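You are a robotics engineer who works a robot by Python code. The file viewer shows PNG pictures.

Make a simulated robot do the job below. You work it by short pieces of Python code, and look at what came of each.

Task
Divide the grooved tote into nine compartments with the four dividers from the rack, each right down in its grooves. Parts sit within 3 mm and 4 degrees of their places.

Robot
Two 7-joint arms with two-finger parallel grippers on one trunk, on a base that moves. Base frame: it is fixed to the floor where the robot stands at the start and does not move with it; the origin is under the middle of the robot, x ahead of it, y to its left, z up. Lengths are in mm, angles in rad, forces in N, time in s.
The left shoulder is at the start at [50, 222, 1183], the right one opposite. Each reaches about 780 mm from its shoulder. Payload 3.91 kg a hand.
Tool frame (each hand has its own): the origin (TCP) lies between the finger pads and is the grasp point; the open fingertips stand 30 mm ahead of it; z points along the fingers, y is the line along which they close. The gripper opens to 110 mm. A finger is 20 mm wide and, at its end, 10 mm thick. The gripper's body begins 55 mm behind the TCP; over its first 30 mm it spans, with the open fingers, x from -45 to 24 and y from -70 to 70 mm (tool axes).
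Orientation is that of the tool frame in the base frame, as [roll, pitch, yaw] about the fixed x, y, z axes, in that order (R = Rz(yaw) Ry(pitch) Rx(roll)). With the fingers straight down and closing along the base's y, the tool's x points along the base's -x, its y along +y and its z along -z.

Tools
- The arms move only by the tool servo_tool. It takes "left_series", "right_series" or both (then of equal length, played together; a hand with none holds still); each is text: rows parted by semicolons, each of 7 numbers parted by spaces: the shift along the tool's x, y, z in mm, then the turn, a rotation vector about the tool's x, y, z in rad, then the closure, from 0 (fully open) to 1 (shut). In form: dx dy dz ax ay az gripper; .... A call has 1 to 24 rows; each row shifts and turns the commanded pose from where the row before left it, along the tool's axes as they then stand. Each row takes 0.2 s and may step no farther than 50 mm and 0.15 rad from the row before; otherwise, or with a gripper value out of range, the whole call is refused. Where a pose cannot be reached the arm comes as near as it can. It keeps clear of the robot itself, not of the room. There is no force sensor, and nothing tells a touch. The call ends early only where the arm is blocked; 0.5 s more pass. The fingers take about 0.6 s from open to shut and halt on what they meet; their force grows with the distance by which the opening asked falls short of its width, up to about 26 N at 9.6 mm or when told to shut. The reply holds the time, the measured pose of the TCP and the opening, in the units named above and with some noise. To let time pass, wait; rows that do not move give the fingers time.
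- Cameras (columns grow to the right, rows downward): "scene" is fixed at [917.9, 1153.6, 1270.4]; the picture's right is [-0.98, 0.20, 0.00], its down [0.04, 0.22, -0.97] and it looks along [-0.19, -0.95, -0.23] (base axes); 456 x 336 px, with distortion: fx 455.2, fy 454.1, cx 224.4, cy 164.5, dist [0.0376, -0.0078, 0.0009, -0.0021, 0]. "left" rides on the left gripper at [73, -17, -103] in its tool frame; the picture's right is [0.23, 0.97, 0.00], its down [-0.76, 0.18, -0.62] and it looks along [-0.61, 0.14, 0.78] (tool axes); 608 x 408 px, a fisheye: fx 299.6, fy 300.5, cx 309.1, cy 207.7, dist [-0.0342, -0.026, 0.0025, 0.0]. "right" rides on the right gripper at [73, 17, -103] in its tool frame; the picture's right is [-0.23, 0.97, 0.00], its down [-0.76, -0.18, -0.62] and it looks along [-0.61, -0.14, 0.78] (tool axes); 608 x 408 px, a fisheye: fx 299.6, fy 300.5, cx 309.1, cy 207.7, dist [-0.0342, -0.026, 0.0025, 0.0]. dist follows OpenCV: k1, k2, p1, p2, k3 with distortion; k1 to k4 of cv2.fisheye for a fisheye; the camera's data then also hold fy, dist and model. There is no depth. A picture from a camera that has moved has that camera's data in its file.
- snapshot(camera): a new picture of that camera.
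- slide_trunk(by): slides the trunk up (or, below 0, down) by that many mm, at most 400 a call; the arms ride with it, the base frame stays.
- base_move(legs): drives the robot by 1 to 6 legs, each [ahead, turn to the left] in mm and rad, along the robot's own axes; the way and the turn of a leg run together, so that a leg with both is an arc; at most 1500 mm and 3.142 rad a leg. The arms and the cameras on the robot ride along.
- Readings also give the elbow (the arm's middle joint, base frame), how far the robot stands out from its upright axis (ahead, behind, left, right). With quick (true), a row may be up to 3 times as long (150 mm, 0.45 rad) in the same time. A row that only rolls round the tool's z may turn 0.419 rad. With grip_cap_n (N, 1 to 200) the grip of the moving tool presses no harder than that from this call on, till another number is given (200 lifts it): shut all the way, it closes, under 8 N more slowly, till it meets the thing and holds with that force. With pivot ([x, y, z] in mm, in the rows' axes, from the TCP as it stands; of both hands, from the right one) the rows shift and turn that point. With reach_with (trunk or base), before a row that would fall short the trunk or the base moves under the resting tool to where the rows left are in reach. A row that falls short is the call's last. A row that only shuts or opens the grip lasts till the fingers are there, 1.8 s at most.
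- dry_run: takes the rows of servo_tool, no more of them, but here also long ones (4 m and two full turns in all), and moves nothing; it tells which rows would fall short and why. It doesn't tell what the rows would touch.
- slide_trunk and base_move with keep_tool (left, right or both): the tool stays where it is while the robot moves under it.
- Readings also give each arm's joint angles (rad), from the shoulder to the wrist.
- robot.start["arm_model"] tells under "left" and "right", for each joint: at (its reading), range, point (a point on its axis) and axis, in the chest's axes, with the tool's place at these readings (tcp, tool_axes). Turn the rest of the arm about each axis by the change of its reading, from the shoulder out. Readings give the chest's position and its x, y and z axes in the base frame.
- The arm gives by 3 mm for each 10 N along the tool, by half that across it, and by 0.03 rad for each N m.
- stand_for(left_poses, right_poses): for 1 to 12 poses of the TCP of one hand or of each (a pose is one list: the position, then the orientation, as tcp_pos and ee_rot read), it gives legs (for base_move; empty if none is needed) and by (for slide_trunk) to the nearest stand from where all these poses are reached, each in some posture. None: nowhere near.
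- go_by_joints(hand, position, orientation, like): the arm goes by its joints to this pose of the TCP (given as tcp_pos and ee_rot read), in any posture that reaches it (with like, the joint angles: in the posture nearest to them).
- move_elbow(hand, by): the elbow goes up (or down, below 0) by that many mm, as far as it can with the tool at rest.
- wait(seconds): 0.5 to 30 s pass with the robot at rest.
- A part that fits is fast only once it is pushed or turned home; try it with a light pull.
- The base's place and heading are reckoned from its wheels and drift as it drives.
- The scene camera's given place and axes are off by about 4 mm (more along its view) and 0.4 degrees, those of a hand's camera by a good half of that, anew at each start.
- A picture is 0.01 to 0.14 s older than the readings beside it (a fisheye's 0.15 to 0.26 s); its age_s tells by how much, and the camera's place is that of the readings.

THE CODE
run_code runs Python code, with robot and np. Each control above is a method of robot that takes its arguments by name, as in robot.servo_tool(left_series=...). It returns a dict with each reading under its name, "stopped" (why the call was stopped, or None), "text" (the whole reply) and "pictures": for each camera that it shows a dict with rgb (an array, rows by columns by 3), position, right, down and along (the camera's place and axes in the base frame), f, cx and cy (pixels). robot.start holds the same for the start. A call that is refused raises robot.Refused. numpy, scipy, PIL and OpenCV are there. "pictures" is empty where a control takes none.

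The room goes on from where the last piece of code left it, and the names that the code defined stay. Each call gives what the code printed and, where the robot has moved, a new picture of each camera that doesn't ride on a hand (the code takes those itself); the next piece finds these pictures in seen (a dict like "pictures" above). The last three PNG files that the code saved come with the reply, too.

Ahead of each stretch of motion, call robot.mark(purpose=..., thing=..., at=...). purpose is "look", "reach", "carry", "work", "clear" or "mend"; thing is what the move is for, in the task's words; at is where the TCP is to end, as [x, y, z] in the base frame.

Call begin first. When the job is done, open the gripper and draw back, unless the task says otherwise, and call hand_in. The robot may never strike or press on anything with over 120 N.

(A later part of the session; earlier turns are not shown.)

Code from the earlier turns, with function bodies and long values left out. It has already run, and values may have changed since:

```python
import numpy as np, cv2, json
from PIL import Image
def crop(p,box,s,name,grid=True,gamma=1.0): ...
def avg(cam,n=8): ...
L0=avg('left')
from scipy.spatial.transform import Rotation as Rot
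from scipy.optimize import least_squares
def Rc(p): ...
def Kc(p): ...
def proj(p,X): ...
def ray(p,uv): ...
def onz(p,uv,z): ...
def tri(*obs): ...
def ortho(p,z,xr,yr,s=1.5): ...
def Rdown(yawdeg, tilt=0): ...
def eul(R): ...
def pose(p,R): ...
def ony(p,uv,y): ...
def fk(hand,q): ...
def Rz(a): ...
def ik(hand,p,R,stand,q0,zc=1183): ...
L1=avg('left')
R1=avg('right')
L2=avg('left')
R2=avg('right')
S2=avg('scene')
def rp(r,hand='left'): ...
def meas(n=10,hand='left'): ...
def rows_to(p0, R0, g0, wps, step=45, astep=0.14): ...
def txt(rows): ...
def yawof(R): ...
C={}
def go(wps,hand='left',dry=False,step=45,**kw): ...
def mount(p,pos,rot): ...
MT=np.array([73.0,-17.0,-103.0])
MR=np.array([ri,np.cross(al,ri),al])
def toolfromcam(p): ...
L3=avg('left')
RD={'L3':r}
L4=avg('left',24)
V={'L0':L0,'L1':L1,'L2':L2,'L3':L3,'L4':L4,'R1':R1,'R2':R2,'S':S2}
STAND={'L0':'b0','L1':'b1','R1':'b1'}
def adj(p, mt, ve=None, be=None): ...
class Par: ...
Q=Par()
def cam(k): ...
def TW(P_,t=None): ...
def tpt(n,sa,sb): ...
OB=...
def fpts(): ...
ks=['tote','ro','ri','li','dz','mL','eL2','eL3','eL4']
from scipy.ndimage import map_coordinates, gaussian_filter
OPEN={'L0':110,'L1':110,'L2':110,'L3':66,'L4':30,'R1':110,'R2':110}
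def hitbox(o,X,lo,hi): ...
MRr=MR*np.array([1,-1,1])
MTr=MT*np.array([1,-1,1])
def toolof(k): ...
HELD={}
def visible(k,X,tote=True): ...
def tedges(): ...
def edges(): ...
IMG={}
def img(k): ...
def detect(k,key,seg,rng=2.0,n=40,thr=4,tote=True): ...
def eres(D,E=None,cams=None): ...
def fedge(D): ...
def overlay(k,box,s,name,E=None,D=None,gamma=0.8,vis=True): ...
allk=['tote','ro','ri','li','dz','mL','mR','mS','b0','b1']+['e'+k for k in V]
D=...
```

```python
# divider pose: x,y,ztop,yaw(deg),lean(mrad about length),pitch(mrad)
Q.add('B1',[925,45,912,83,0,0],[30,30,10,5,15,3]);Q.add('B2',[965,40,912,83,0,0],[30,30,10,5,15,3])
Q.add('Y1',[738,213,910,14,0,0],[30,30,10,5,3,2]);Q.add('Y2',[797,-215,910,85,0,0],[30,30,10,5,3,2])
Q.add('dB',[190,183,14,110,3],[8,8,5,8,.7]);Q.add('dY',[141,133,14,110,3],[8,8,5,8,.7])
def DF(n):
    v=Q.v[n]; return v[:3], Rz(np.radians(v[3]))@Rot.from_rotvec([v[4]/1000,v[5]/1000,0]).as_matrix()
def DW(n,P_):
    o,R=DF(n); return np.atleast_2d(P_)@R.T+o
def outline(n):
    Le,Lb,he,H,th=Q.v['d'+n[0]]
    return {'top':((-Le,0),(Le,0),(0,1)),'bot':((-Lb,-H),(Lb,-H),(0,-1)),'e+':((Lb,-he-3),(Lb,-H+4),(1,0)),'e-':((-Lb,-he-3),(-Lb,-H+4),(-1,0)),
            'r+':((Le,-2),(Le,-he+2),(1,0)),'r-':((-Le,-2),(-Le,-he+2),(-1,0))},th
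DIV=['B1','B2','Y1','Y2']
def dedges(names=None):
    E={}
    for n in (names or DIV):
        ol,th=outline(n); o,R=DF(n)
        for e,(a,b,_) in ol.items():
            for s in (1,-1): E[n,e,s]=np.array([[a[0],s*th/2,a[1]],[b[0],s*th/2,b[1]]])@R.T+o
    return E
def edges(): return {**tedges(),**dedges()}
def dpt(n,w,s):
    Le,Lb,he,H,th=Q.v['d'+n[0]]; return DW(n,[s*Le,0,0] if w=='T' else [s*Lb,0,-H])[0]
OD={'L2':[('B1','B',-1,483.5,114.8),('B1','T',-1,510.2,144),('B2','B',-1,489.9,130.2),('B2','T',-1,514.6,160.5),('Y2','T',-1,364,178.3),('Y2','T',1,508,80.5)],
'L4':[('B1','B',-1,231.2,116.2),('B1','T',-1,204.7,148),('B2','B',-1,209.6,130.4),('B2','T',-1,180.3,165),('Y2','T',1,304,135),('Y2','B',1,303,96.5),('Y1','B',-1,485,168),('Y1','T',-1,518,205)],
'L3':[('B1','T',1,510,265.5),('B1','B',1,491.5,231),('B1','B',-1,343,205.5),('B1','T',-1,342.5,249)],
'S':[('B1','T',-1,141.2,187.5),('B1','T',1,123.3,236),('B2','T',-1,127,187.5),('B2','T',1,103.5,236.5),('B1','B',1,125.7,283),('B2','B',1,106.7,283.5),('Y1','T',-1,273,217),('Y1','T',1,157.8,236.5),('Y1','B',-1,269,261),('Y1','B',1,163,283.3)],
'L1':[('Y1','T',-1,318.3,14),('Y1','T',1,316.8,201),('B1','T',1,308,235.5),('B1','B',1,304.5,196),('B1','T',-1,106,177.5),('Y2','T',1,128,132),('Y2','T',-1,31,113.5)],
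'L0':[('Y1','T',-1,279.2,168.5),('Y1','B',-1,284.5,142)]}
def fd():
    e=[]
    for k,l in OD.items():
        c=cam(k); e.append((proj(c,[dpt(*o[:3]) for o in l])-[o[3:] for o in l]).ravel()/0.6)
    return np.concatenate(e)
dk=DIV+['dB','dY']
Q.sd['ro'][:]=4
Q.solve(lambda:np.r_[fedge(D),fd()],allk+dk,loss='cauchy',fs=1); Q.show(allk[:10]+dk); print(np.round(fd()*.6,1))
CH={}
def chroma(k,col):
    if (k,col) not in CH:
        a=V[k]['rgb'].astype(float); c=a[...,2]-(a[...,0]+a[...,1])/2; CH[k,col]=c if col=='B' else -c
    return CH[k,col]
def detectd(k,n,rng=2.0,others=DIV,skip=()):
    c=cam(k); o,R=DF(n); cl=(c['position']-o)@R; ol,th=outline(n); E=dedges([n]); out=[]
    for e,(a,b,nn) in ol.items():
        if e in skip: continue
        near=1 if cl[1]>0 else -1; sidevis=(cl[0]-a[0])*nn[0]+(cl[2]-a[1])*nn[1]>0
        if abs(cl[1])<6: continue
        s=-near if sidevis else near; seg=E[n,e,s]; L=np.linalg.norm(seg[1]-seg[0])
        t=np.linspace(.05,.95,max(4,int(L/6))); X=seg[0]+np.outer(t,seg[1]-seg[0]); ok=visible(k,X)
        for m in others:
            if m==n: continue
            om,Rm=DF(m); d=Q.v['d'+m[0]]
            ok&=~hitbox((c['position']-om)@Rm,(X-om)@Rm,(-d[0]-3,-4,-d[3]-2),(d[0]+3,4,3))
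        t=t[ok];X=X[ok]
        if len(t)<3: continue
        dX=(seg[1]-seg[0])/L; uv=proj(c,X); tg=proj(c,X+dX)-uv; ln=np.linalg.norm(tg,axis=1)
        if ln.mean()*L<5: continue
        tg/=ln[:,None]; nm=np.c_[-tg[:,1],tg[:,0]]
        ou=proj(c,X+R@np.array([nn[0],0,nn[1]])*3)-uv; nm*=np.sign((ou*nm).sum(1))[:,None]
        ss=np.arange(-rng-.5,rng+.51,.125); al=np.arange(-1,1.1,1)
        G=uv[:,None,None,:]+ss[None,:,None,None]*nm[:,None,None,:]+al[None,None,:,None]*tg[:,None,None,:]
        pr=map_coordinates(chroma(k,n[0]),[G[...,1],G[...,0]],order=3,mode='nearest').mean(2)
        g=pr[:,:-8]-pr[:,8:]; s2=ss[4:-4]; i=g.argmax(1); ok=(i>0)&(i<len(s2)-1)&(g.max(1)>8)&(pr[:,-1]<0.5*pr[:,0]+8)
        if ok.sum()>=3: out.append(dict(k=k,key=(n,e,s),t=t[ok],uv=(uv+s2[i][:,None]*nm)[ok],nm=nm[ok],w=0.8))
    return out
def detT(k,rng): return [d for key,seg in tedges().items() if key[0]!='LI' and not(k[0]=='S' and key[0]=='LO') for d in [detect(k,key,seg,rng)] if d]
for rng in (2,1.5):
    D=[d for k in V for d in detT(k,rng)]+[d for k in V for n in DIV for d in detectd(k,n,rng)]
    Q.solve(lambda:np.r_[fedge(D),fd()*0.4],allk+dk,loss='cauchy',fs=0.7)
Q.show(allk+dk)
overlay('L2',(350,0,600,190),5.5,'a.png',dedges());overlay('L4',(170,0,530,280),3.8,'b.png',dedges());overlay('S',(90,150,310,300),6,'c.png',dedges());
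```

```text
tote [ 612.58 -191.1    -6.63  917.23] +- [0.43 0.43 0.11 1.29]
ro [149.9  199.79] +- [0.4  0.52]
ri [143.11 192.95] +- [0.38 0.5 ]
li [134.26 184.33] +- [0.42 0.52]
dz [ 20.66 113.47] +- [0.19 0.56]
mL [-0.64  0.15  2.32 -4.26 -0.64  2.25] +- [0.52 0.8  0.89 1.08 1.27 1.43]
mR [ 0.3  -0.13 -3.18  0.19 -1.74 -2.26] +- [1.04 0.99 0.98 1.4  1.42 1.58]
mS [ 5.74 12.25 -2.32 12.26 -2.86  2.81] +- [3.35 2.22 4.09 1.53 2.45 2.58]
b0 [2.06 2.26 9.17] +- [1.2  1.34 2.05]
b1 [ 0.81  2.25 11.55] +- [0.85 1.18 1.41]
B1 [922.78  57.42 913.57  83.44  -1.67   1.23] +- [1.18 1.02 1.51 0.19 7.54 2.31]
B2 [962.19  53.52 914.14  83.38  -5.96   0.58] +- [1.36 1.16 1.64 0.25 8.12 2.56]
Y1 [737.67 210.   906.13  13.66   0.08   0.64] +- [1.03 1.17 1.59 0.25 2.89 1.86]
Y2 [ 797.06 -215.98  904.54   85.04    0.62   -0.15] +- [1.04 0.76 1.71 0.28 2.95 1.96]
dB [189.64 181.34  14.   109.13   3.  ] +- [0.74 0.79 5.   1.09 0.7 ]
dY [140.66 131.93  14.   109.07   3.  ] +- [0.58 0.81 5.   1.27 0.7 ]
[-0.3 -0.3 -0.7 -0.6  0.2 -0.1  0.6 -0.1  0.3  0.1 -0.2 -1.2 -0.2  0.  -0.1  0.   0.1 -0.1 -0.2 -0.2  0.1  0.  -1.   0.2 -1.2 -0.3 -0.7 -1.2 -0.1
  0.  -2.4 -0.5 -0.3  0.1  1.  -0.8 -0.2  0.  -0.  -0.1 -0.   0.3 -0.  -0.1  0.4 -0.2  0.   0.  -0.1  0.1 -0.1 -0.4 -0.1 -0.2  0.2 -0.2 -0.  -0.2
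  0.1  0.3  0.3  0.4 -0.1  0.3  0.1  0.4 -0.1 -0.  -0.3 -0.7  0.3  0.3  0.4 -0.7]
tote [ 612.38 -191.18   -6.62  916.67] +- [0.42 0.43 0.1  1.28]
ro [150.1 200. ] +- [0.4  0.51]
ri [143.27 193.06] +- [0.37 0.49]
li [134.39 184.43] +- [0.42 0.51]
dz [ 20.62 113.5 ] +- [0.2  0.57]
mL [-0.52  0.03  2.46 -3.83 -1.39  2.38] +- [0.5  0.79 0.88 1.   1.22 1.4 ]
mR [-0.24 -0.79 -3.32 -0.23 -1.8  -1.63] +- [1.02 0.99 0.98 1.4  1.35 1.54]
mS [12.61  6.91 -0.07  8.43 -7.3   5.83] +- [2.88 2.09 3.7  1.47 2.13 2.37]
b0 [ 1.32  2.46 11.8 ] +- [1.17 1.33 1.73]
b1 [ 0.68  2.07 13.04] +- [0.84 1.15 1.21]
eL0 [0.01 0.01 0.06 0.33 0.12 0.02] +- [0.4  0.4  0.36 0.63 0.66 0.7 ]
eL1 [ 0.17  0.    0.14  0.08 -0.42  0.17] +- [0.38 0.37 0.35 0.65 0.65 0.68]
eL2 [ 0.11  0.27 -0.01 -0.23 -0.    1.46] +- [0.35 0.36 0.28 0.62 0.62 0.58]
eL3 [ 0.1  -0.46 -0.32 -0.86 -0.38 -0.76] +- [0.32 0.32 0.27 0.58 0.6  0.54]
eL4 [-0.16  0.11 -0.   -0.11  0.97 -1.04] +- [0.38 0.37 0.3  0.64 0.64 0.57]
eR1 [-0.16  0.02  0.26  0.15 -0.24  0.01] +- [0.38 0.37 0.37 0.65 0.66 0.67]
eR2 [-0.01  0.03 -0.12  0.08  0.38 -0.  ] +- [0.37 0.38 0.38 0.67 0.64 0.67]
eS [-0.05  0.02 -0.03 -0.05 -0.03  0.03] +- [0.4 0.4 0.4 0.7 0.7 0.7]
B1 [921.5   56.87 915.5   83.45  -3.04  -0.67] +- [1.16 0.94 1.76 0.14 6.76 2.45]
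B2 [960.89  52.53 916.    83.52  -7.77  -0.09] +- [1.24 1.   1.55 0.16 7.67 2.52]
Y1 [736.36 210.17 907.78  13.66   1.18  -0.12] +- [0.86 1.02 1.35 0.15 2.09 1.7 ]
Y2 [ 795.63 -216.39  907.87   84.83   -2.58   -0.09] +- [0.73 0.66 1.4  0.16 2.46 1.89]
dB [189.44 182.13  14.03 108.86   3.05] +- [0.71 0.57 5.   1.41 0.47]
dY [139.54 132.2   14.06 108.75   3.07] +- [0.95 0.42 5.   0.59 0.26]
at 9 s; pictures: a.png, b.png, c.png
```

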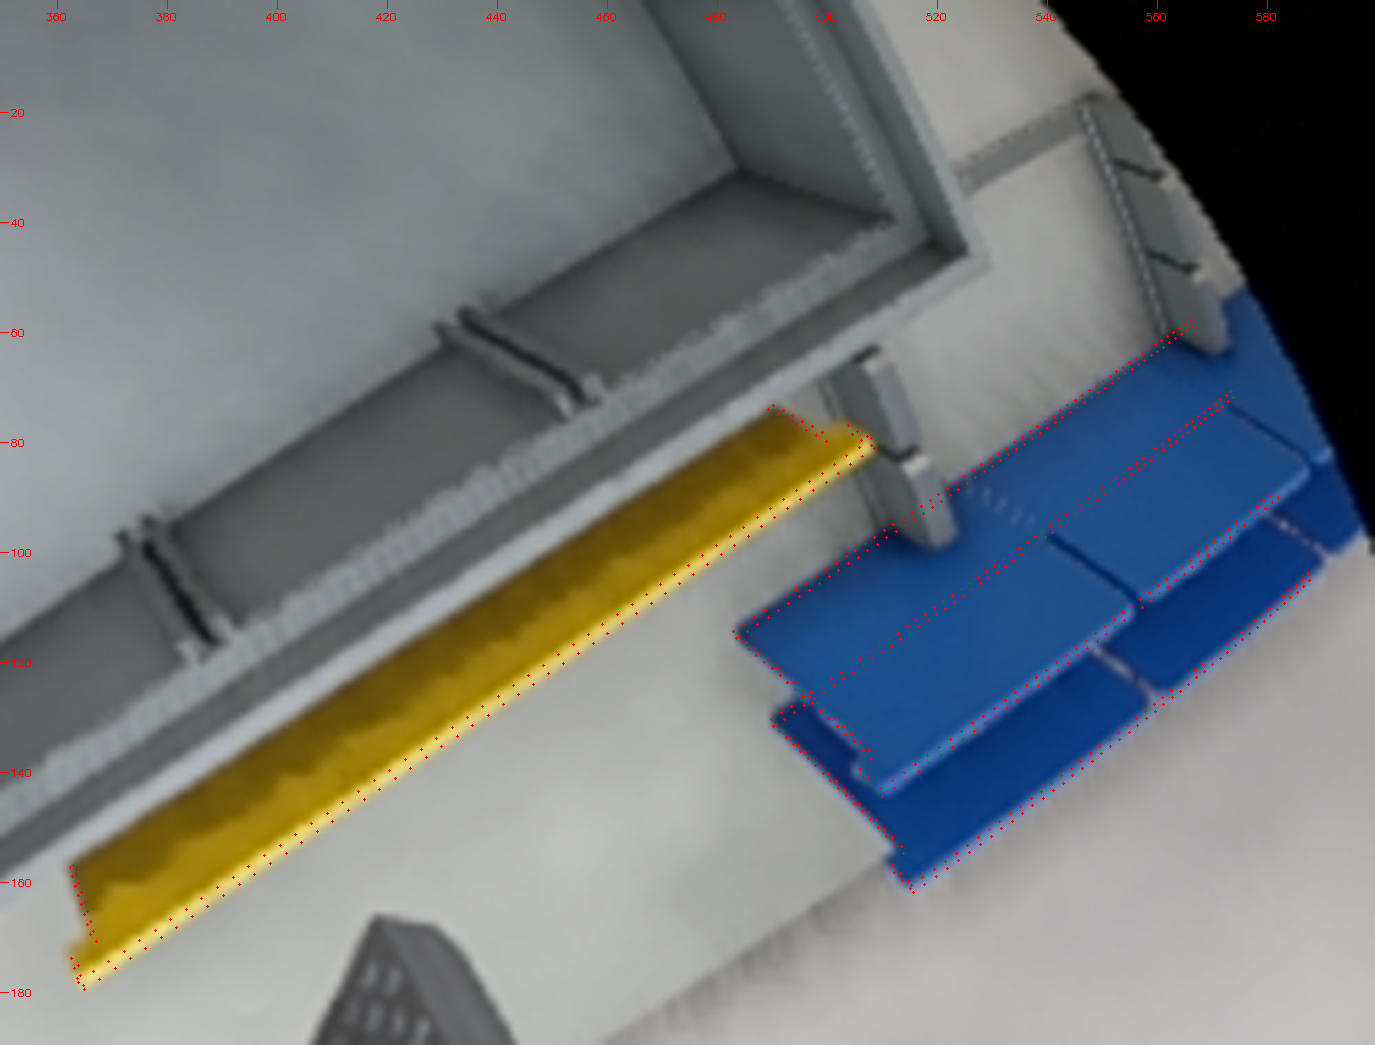

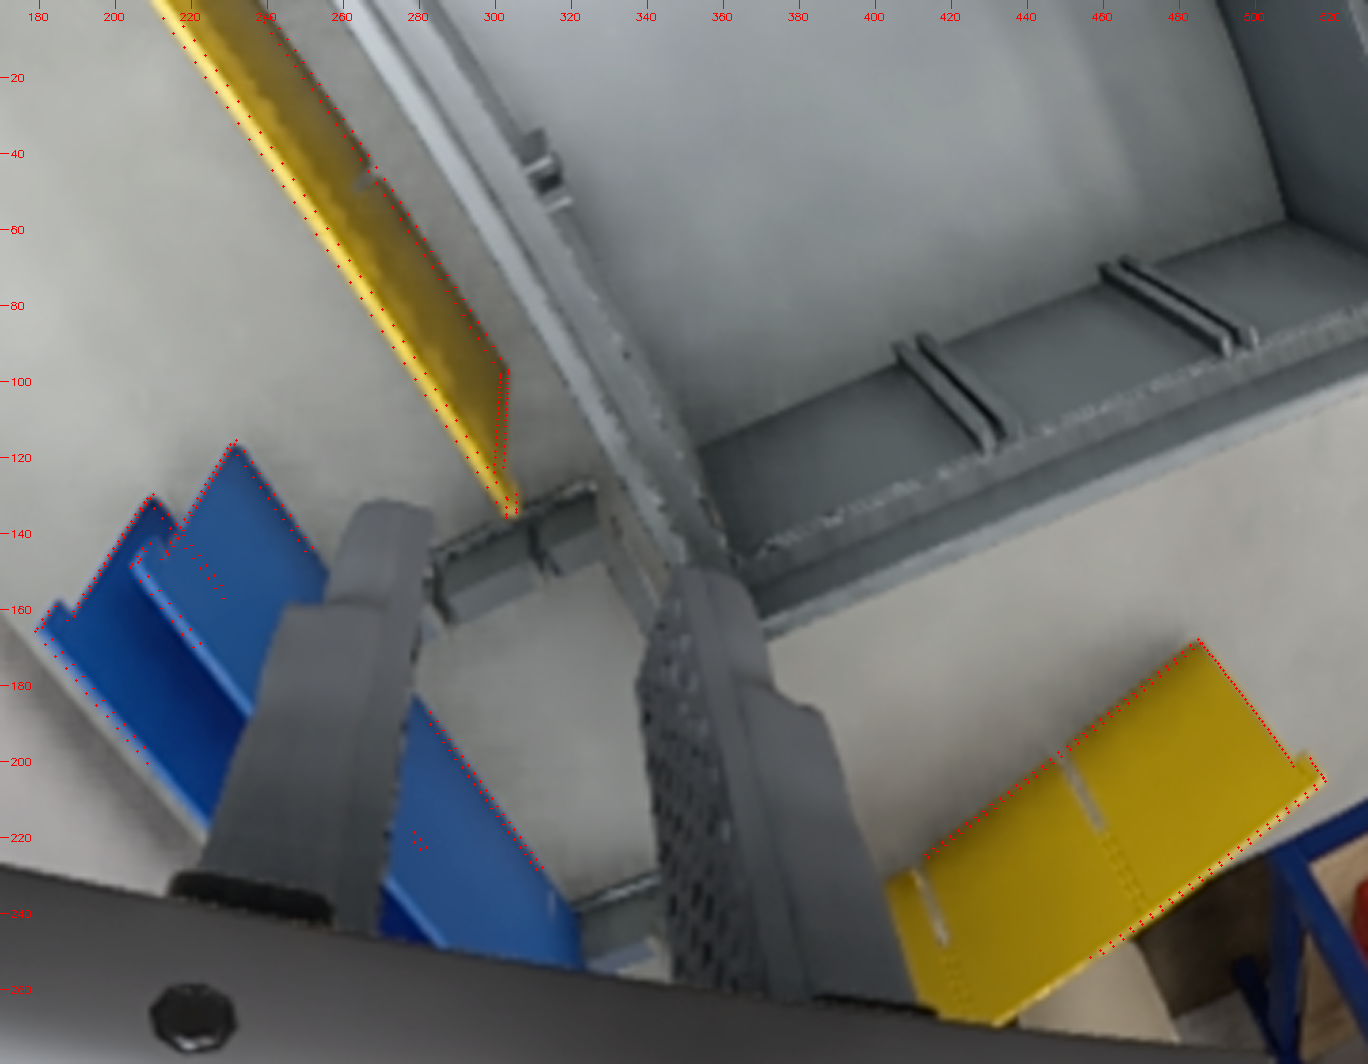

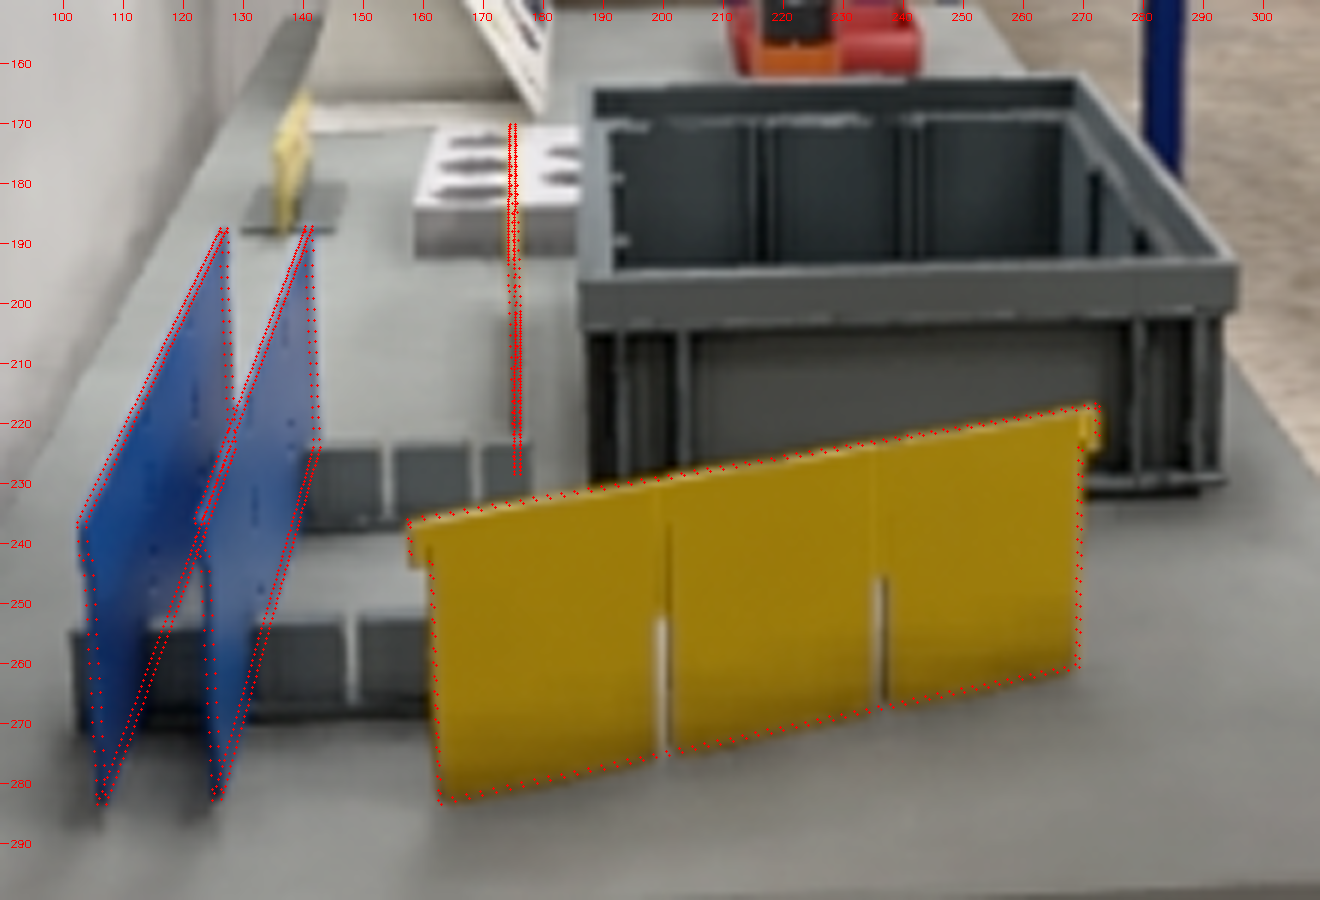

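```python
G24=1-24/110
robot.mark(purpose="reach",thing="first blue divider in the rack",at=[921.5,57,896])
r=go([((890,20,1025),Rdown(255),G24),((921.5,57,970),Rdown(263.45),G24,35)])
def addview(k,r,n=12):
    hand={'L':'left','R':'right','S':'scene'}[k[0]]
    V[k]=avg(hand,n); RD[k]=r
    if k[0]!='S': OPEN[k]=r[hand+'_opening']
    Q.add('e'+k,np.zeros(6),[.4,.4,.4,.7,.7,.7] if k[0]!='S' else 0.01)
    IMG.pop(k,None);CH.pop((k,'B'),None);CH.pop((k,'Y'),None)
addview('L5',r); print(toolof('L5')[0],eul(toolof('L5')[1])*1000)
overlay('L5',(100,0,560,280),3,'a.png');
```

```text
8 rows; stopped: None | tcp [921.7  53.8 969.4] err [ 0.2 -3.2 -0.6] roterr mrad [-1.8   1.81 -3.89] open 24.6 q [2.236, 1.71, -2.206, 1.37, -1.658, 1.578, -0.963] chest z 1184.6
[922.26  52.82 969.54] [-3141.47    -3.53 -1687.21]
at 11 s; pictures: scene, a.png
```

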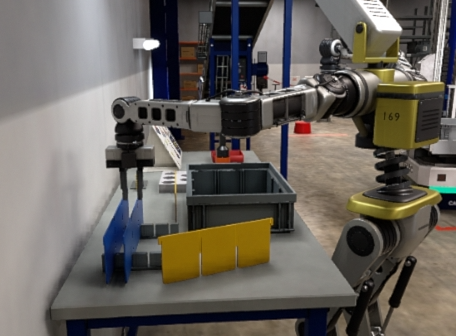

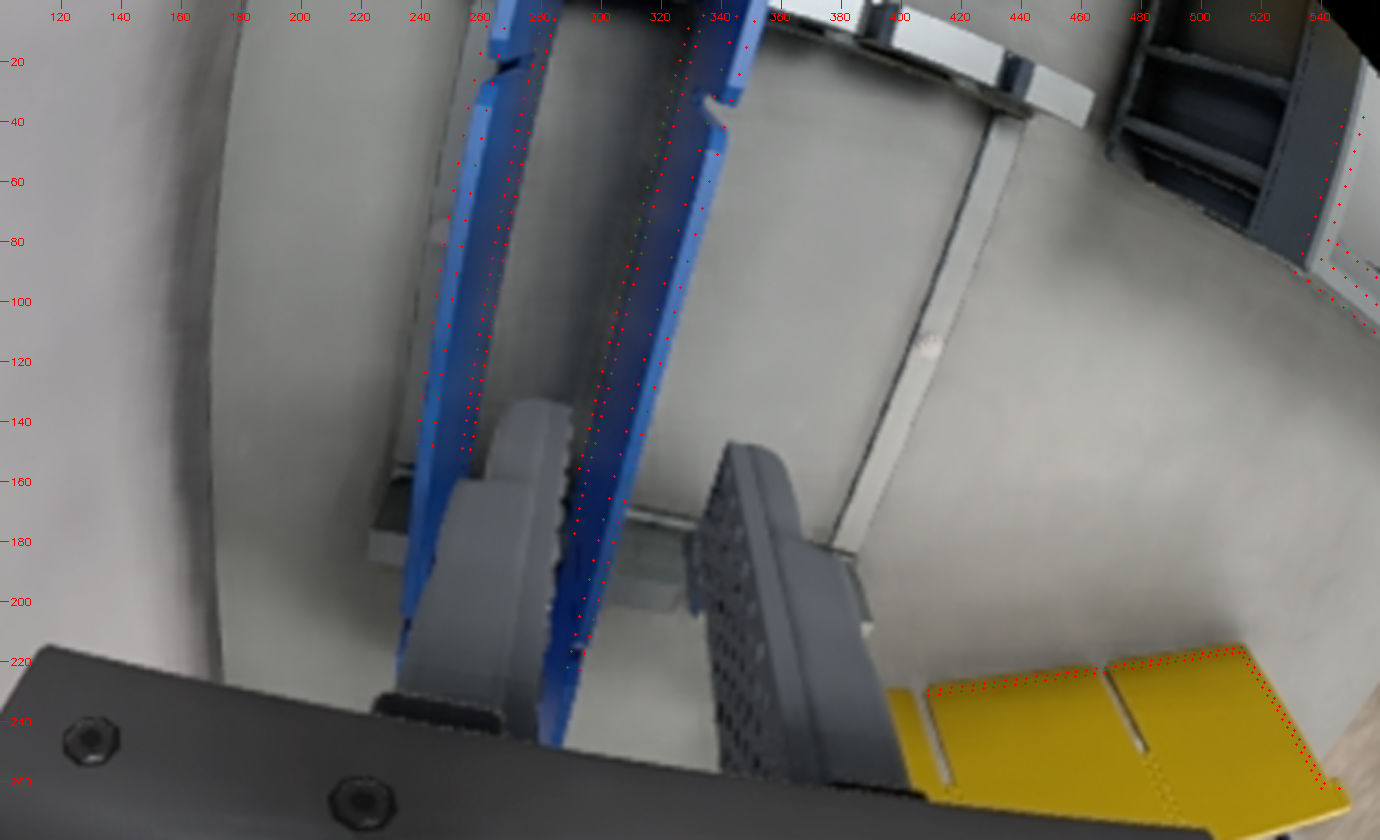

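```python
Q.add('slot',[61.5,45.0],[3,3])
_dpt=dpt
def dpt(n,w,s):
    if w=='S': return DW(n,[s*Q.v['slot'][0],0,0] if n[0]=='B' else [s*Q.v['slot'][1],0,-Q.v['dY'][3]])[0]
    return _dpt(n,w,s)
crop(V['L5'],(245,0,375,70),10,'a.png',gamma=.7); crop(V['L5'],(220,180,330,250),10,'b.png',gamma=.7)
D5=[d for n in DIV for d in detectd('L5',n,3.5)]+detT('L5',3)
for d,e in zip(D5,eres(D5)): print(d['key'],len(e),np.round(np.median(e),2),np.round(e.std(),2))
```

```text
('B1', 'top', 1) 26 -1.75 0.83
('B1', 'bot', -1) 4 0.56 0.1
('B2', 'top', -1) 16 1.06 0.59
('B2', 'bot', 1) 23 -0.75 0.37
('Y1', 'bot', -1) 29 -1.5 0.71
('Y1', 'e-', -1) 14 -1.38 0.07
('RO', 'a', 1) 4 2.13 0.05
('RO', 'b', 1) 14 -1.5 1.44
('RI', 'a', 1) 3 -2.12 0.06
('RI', 'b', 1) 16 -0.75 0.22
at 11 s; pictures: a.png, b.png
```

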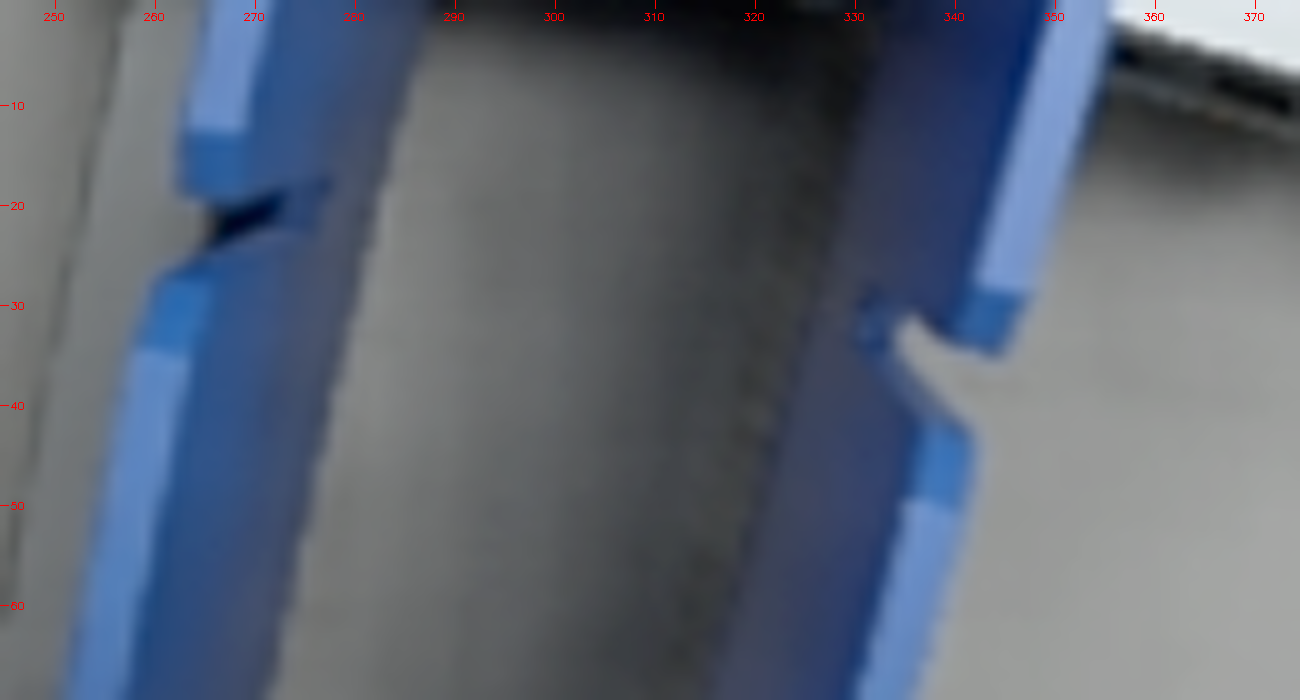

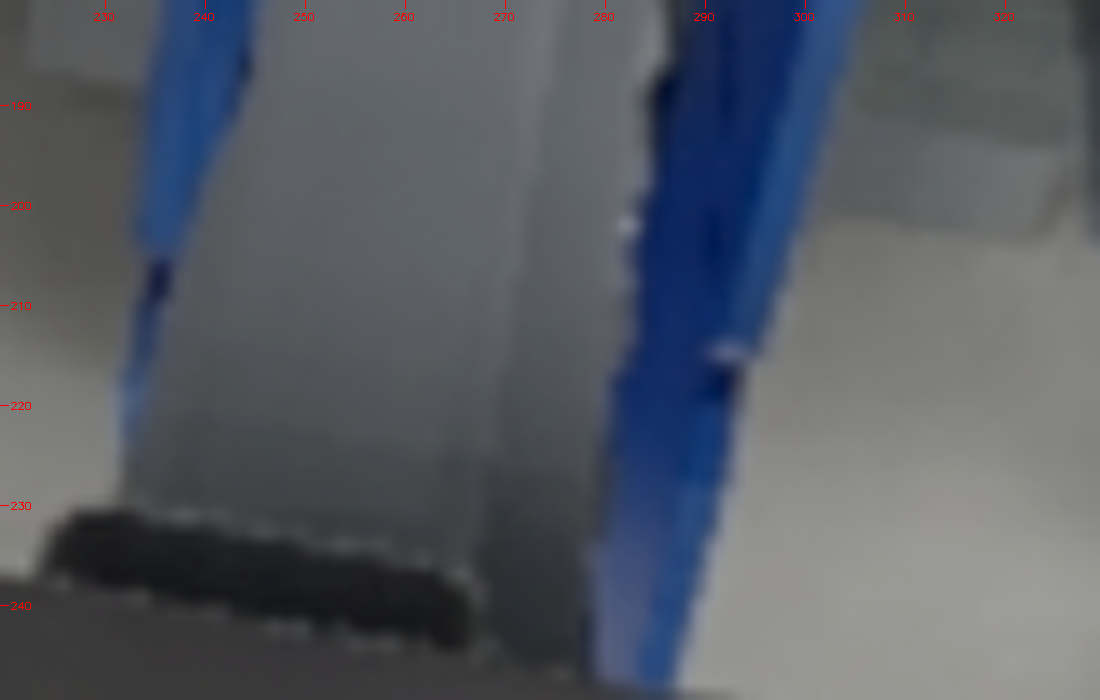

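```python
OD['L5']=[('B1','S',-1,341.5,39.15),('B2','S',-1,263.45,23.6),('B1','S',1,291.2,218.7),('Y1','B',-1,515.5,214.5),('Y1','S',-1,467.5,221.5),('Y1','S',1,405,229.5)]
OD['L2']+=[('B1','S',-1,556.5,110.5),('B1','S',1,587.5,84.5),('B2','S',-1,560.3,127)]
OD['L4']+=[('Y1','S',-1,448.5,198),('Y1','S',1,410.5,227.5),('Y2','S',1,268,45)]
OD['S']+=[('Y1','S',-1,236.3,267.3),('Y1','S',1,200.2,275.3)]
for k in V: Q.sd['e'+k]=np.array([.6,.6,.6,1.1,1.1,1.1])
allk=['tote','ro','ri','li','dz','mL','mR','mS','b0','b1']+['e'+k for k in V]; dk=DIV+['dB','dY','slot']
Q.sd['ro'][:]=0.5
Q.sd['mS']=np.array([8,8,8,10,10,10.])
D=[d for d in D if d['k']!='L5']+D5
Q.solve(lambda:np.r_[fedge(D),fd()*0.7],allk+dk,loss='soft_l1',fs=1)
D=[d for k in V for d in detT(k,1.5)]+[d for k in V for n in DIV for d in detectd(k,n,1.5)]
Q.solve(lambda:np.r_[fedge(D),fd()*0.7],allk+dk,loss='cauchy',fs=0.8)
Q.show(allk+dk); print(np.round(fd()*.6,1))
for d,e in zip(D,eres(D)):
    if d['k']=='L5':print(d['key'],len(e),np.round(np.median(e),2),np.round(e.std(),2))
overlay('L5',(200,0,560,280),3.7,'a.png');
```

```text
tote [ 612.17 -192.12   -6.57  917.04] +- [0.47 0.48 0.1  1.14]
ro [149.82 199.72] +- [0.24 0.29]
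ri [143.16 192.92] +- [0.23 0.29]
li [134.3  184.24] +- [0.31 0.35]
dz [ 20.72 113.39] +- [0.19 0.51]
mL [-1.3  -0.17  2.3  -4.71 -0.55  1.94] +- [0.51 0.8  0.9  1.   1.19 1.38]
mR [ 0.05 -0.38 -2.76 -0.52 -1.68 -1.85] +- [0.87 1.04 1.03 1.49 1.43 1.61]
mS [12.13  6.38  0.63  8.33 -6.89  5.55] +- [2.73 2.04 2.44 1.64 2.23 2.31]
b0 [ 1.02  1.36 11.47] +- [1.18 1.23 1.93]
b1 [-0.11  1.06 12.79] +- [0.91 1.05 1.4 ]
eL0 [0.01 0.01 0.22 0.56 0.33 0.06] +- [0.6  0.6  0.5  0.9  0.99 1.1 ]
eL1 [ 0.28  0.02  0.02  0.52 -0.65  0.33] +- [0.55 0.55 0.46 0.91 0.96 1.02]
eL2 [ 0.28  0.05 -0.05 -0.83 -0.15  1.86] +- [0.5  0.51 0.36 0.9  0.9  0.78]
eL3 [-0.11 -0.44 -0.41 -1.66 -0.26 -1.5 ] +- [0.44 0.45 0.34 0.82 0.86 0.72]
eL4 [-0.54 -0.02 -0.03 -1.35  2.31 -1.79] +- [0.44 0.43 0.36 0.87 0.86 0.74]
eR1 [-0.28  0.01  0.41 -0.   -0.4   0.04] +- [0.55 0.55 0.54 0.97 0.98 1.01]
eR2 [ 0.05  0.06 -0.11  0.17  0.5   0.02] +- [0.53 0.56 0.56 1.02 0.96 1.02]
eS [-0.07  0.02 -0.04 -0.12 -0.06  0.07] +- [0.6  0.6  0.6  1.09 1.09 1.09]
eL5 [ 0.38  0.28 -0.06  1.67  0.31  0.79] +- [0.52 0.52 0.43 0.97 1.02 0.92]
B1 [921.26  55.89 915.23  83.4   -2.82  -0.11] +- [0.64 0.73 1.32 0.13 3.   2.16]
B2 [961.05  51.45 915.46  83.44  -5.66  -0.58] +- [0.71 0.79 1.32 0.14 3.49 2.33]
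Y1 [736.09 208.78 908.07  13.72   1.09  -0.04] +- [0.69 0.66 1.22 0.14 2.04 1.62]
Y2 [ 795.48 -217.09  907.89   84.87   -2.47    0.08] +- [0.6  0.64 1.26 0.15 2.39 1.89]
dB [189.17 181.87  14.02 108.46   3.24] +- [0.52 0.4  5.   0.85 0.29]
dY [139.61 132.18  14.11 109.07   3.09] +- [0.45 0.31 5.   0.49 0.25]
slot [61.55 45.51] +- [0.56 0.65]
[-0.4  0.1 -0.6 -0.4 -0.1  0.7  0.4  0.5  0.2  0.4  0.2 -0.3  0.3 -1.2  0.9 -0.7  0.3  0.2 -0.3 -0.   0.3  0.4 -0.5 -0.2 -0.6  0.1  0.3  0.3 -0.7
  1.   0.1 -0.   0.2 -0.5  0.5 -0.5  0.2 -0.7  0.1  0.1  0.4  0.4 -1.6  0.  -0.5  0.3  1.3 -0.6 -0.1 -0.  -0.5  0.1 -0.2  0.3 -0.5  0.2  0.  -0.2
 -0.3  0.2 -0.6 -0.1 -0.  -0.3  0.1 -0.5 -0.1 -0.1  0.4  0.1  0.1 -0.1  0.   0.1  0.   0.3 -0.4  0.9 -0.2  1.  -0.6  0.4 -1.9  0.5 -1.3 -0.6 -0.2
  1.4 -0.  -0.5 -0.4 -0.3 -0.5  0.1  1.3  1.9 -1.8  0.3 -1.1  0.3  0.1  0.2]
('RO', 'a', 1) 4 0.18 0.05
('RO', 'b', 1) 16 -1.2 0.93
('RI', 'b', 1) 15 0.58 0.31
('B1', 'top', 1) 25 0.02 0.39
('B1', 'bot', -1) 4 -0.04 0.1
('B2', 'top', -1) 15 -0.05 0.3
('B2', 'bot', 1) 22 0.04 0.25
('Y1', 'bot', -1) 28 -0.3 0.25
('Y1', 'e-', -1) 14 -0.09 0.09
at 11 s; pictures: a.png
```

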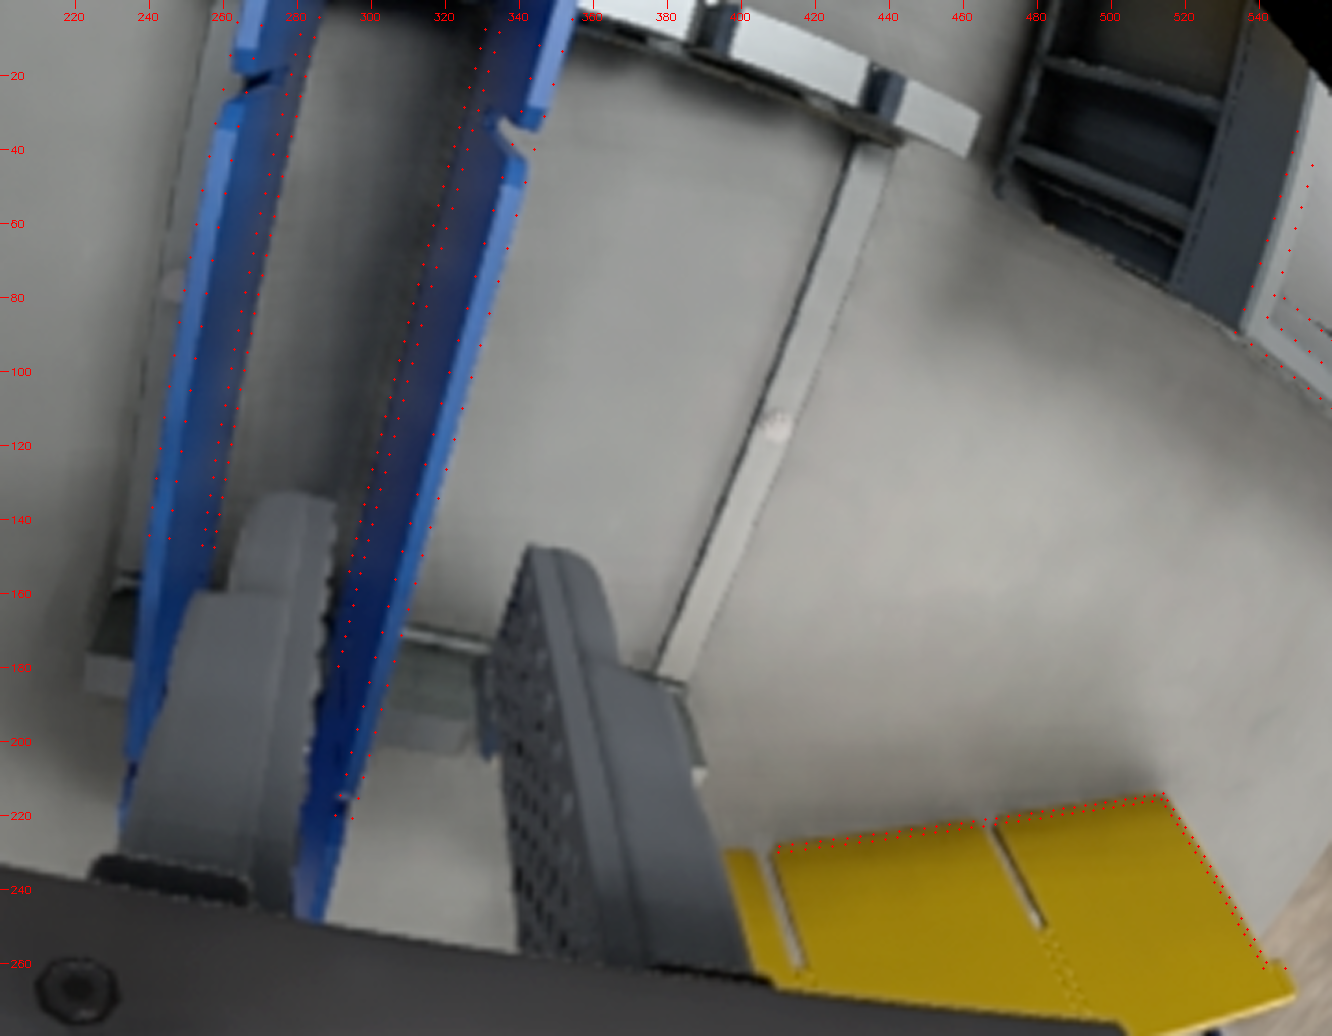

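```python
OFF=np.array([0.3,-0.7,0.5])
def fused(k):
    # pose of the TCP from both the reading and the camera's place
    h='left' if k[0]=='L' else 'right'
    p1,R1=rp(RD[k],h); p2,R2=toolof(k); p2=p2-R2@OFF
    return (p1+p2)/2, Rot.from_matrix([R1,R2]).mean().as_matrix()
def sync(k):
    p,R=fused(k); C['left']=(p,R,C['left'][2]); print('from',p,'yaw',round(yawof(R),3),'tilt mrad',1000*R[:2,2])
sync('L5')
r=go([((921.3,55.9,895.3),Rdown(263.4),G24,28)])
addview('L6',r); print(fused('L6')[0],yawof(fused('L6')[1]))
overlay('L6',(200,0,560,280),3.7,'a.png');
```

```text
from [921.65  53.5  969.72] yaw 263.279 tilt mrad [-1.05 -2.66]
3 rows; stopped: None | tcp [922.7  57.6 895.3] err [1.4 1.7 0. ] roterr mrad [-0.07 -0.59 -5.01] open 24.6 q [2.091, 1.651, -2.382, 1.309, -1.532, 1.279, -0.981] chest z 1184.6
[922.7   56.8  895.26] 263.1907007900224
at 12 s; pictures: scene, a.png
```

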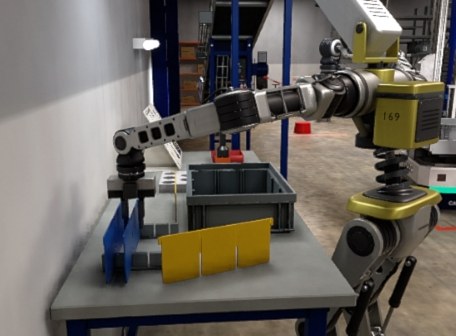

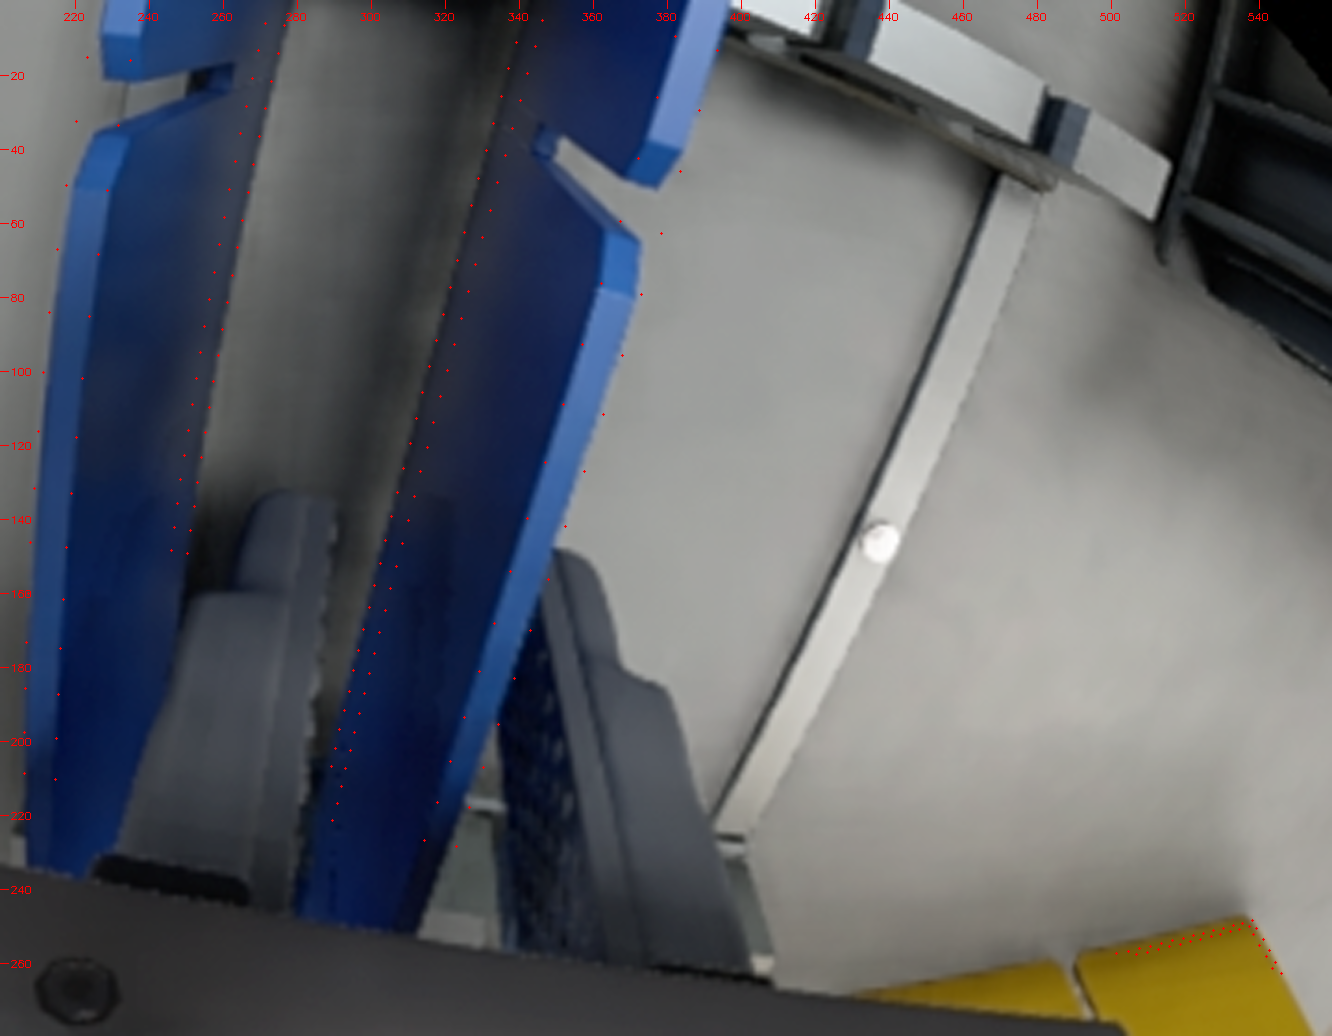

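```python
crop(V['L6'],(330,20,410,100),10,'a.png',gamma=.8); crop(V['L6'],(205,0,285,80),10,'b.png',gamma=.8)
def detcrease(k,n,rng=2.5):
    # edge between the top face and the near face
    c=cam(k); o,R=DF(n); cl=(c['position']-o)@R; near=1 if cl[1]>0 else -1
    d=detect(k,(n,'top',near),dedges([n])[n,'top',near],rng,n=120,thr=3,tote=False); return [d] if d else []
OD['L6']=[('B1','S',-1,372.3,58.3),('B2','S',-1,228.3,29.3)]
D6=[d for n in DIV for d in detectd('L6',n,3.5)]+detcrease('L6','B1')+detcrease('L6','B2')+detcrease('L5','B1',1.5)+detcrease('L5','B2',1.5)
for d,e in zip(D6,eres(D6)): print(d['k'],d['key'],len(e),np.round(np.median(e),2),np.round(e.std(),2))
D=D+D6
allk=['tote','ro','ri','li','dz','mL','mR','mS','b0','b1']+['e'+k for k in V]
Q.solve(lambda:np.r_[fedge(D),fd()*0.7],allk+dk,loss='cauchy',fs=1.0)
Q.show(['tote','mL','eL5','eL6']+dk); print(np.round(fd()*.6,1)[-4:])
for d,e in zip(D6,eres(D6)): print(d['k'],d['key'],len(e),np.round(np.median(e),2),np.round(e.std(),2))
```

```text
L6 ('B1', 'top', 1) 13 1.0 0.7
L6 ('B1', 'bot', -1) 10 -0.75 0.1
L6 ('B2', 'top', -1) 11 1.0 0.5
L6 ('Y1', 'bot', -1) 10 -1.87 0.06
L6 ('Y1', 'e-', -1) 3 0.13 0.0
L6 ('B1', 'top', -1) 24 -0.25 0.45
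L6 ('B2', 'top', 1) 22 0.0 0.56
L5 ('B1', 'top', -1) 47 0.5 0.3
L5 ('B2', 'top', 1) 27 -0.38 0.38
tote [ 612.2  -192.57   -6.6   916.45] +- [0.43 0.43 0.1  1.12]
mL [-1.91  0.07  2.22 -4.65 -0.09  2.3 ] +- [0.46 0.78 0.9  0.95 1.15 1.34]
eL5 [ 0.35  0.06 -0.63  1.12 -0.34  0.61] +- [0.34 0.38 0.37 0.94 0.94 0.81]
eL6 [0.1  0.18 0.67 0.43 0.62 0.56] +- [0.32 0.33 0.31 0.67 0.65 0.62]
B1 [921.75  55.84 914.87  83.29  -4.5    1.21] +- [0.5  0.64 1.22 0.11 1.82 1.93]
B2 [961.76  51.14 915.15  83.26  -3.54  -0.25] +- [0.56 0.7  1.24 0.12 2.34 2.27]
Y1 [736.55 208.97 907.35  13.71   1.47  -0.64] +- [0.61 0.55 1.18 0.13 2.02 1.58]
Y2 [ 795.8  -217.66  907.23   84.85   -2.43    0.06] +- [0.55 0.58 1.23 0.15 2.36 1.88]
dB [189.55 182.32  14.05 109.13   2.99] +- [0.48 0.36 5.   0.68 0.06]
dY [139.87 132.4   14.09 109.51   3.1 ] +- [0.43 0.28 5.   0.46 0.25]
slot [61.53 45.52] +- [0.47 0.63]
[ 0.8 -0.  -0.9  0.2]
L6 ('B1', 'top', 1) 13 -0.01 0.69
L6 ('B1', 'bot', -1) 10 -0.08 0.09
L6 ('B2', 'top', -1) 11 0.03 0.26
L6 ('Y1', 'bot', -1) 10 -0.29 0.04
L6 ('Y1', 'e-', -1) 3 0.17 0.0
L6 ('B1', 'top', -1) 24 -0.02 0.39
L6 ('B2', 'top', 1) 22 -0.01 0.36
L5 ('B1', 'top', -1) 47 0.03 0.19
L5 ('B2', 'top', 1) 27 -0.07 0.3
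at 12 s; pictures: a.png, b.png
```

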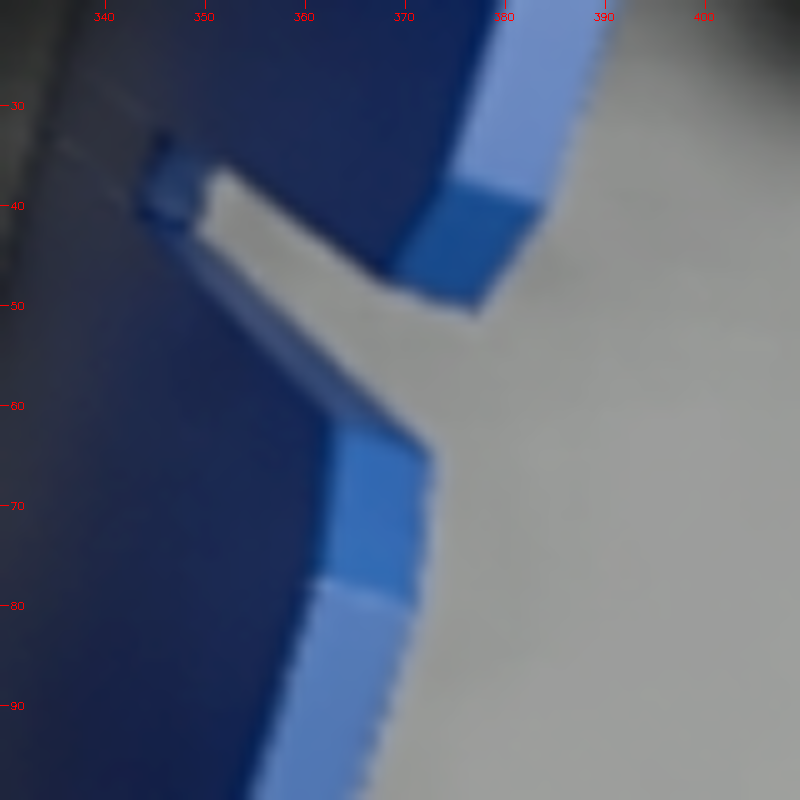

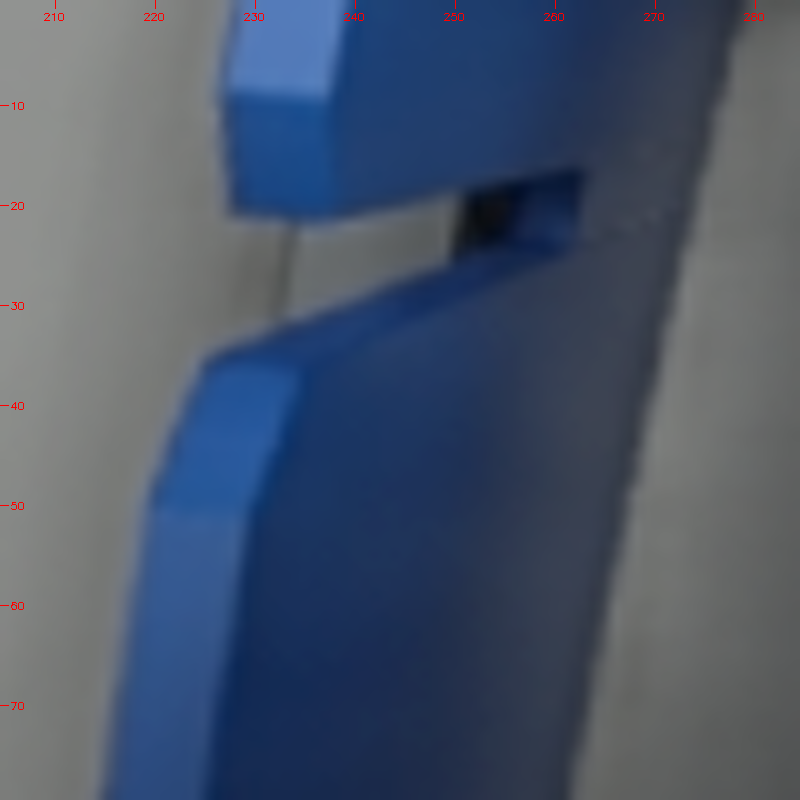

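```python
sync('L6')
p,R,g=C['left']
r=go([(p+R[:,1]*0.7,R,0.9)] + [(p+R[:,1]*0.7,R,1.0)])
addview('L7',r); print(fused('L7')[0],yawof(fused('L7')[1]))
overlay('L7',(200,0,560,280),3.7,'a.png');
```

```text
from [922.7   56.8  895.26] yaw 263.191 tilt mrad [-0.31  0.08]
2 rows; stopped: None | tcp [921.2  57.6 895.8] err [-0.8   0.72  0.54] roterr mrad [0.1  1.28 0.64] open 2.7 q [2.091, 1.656, -2.377, 1.318, -1.539, 1.283, -0.976] chest z 1184.6
[920.97  57.03 895.43] 263.2598358298967
at 13 s; pictures: scene, a.png
```

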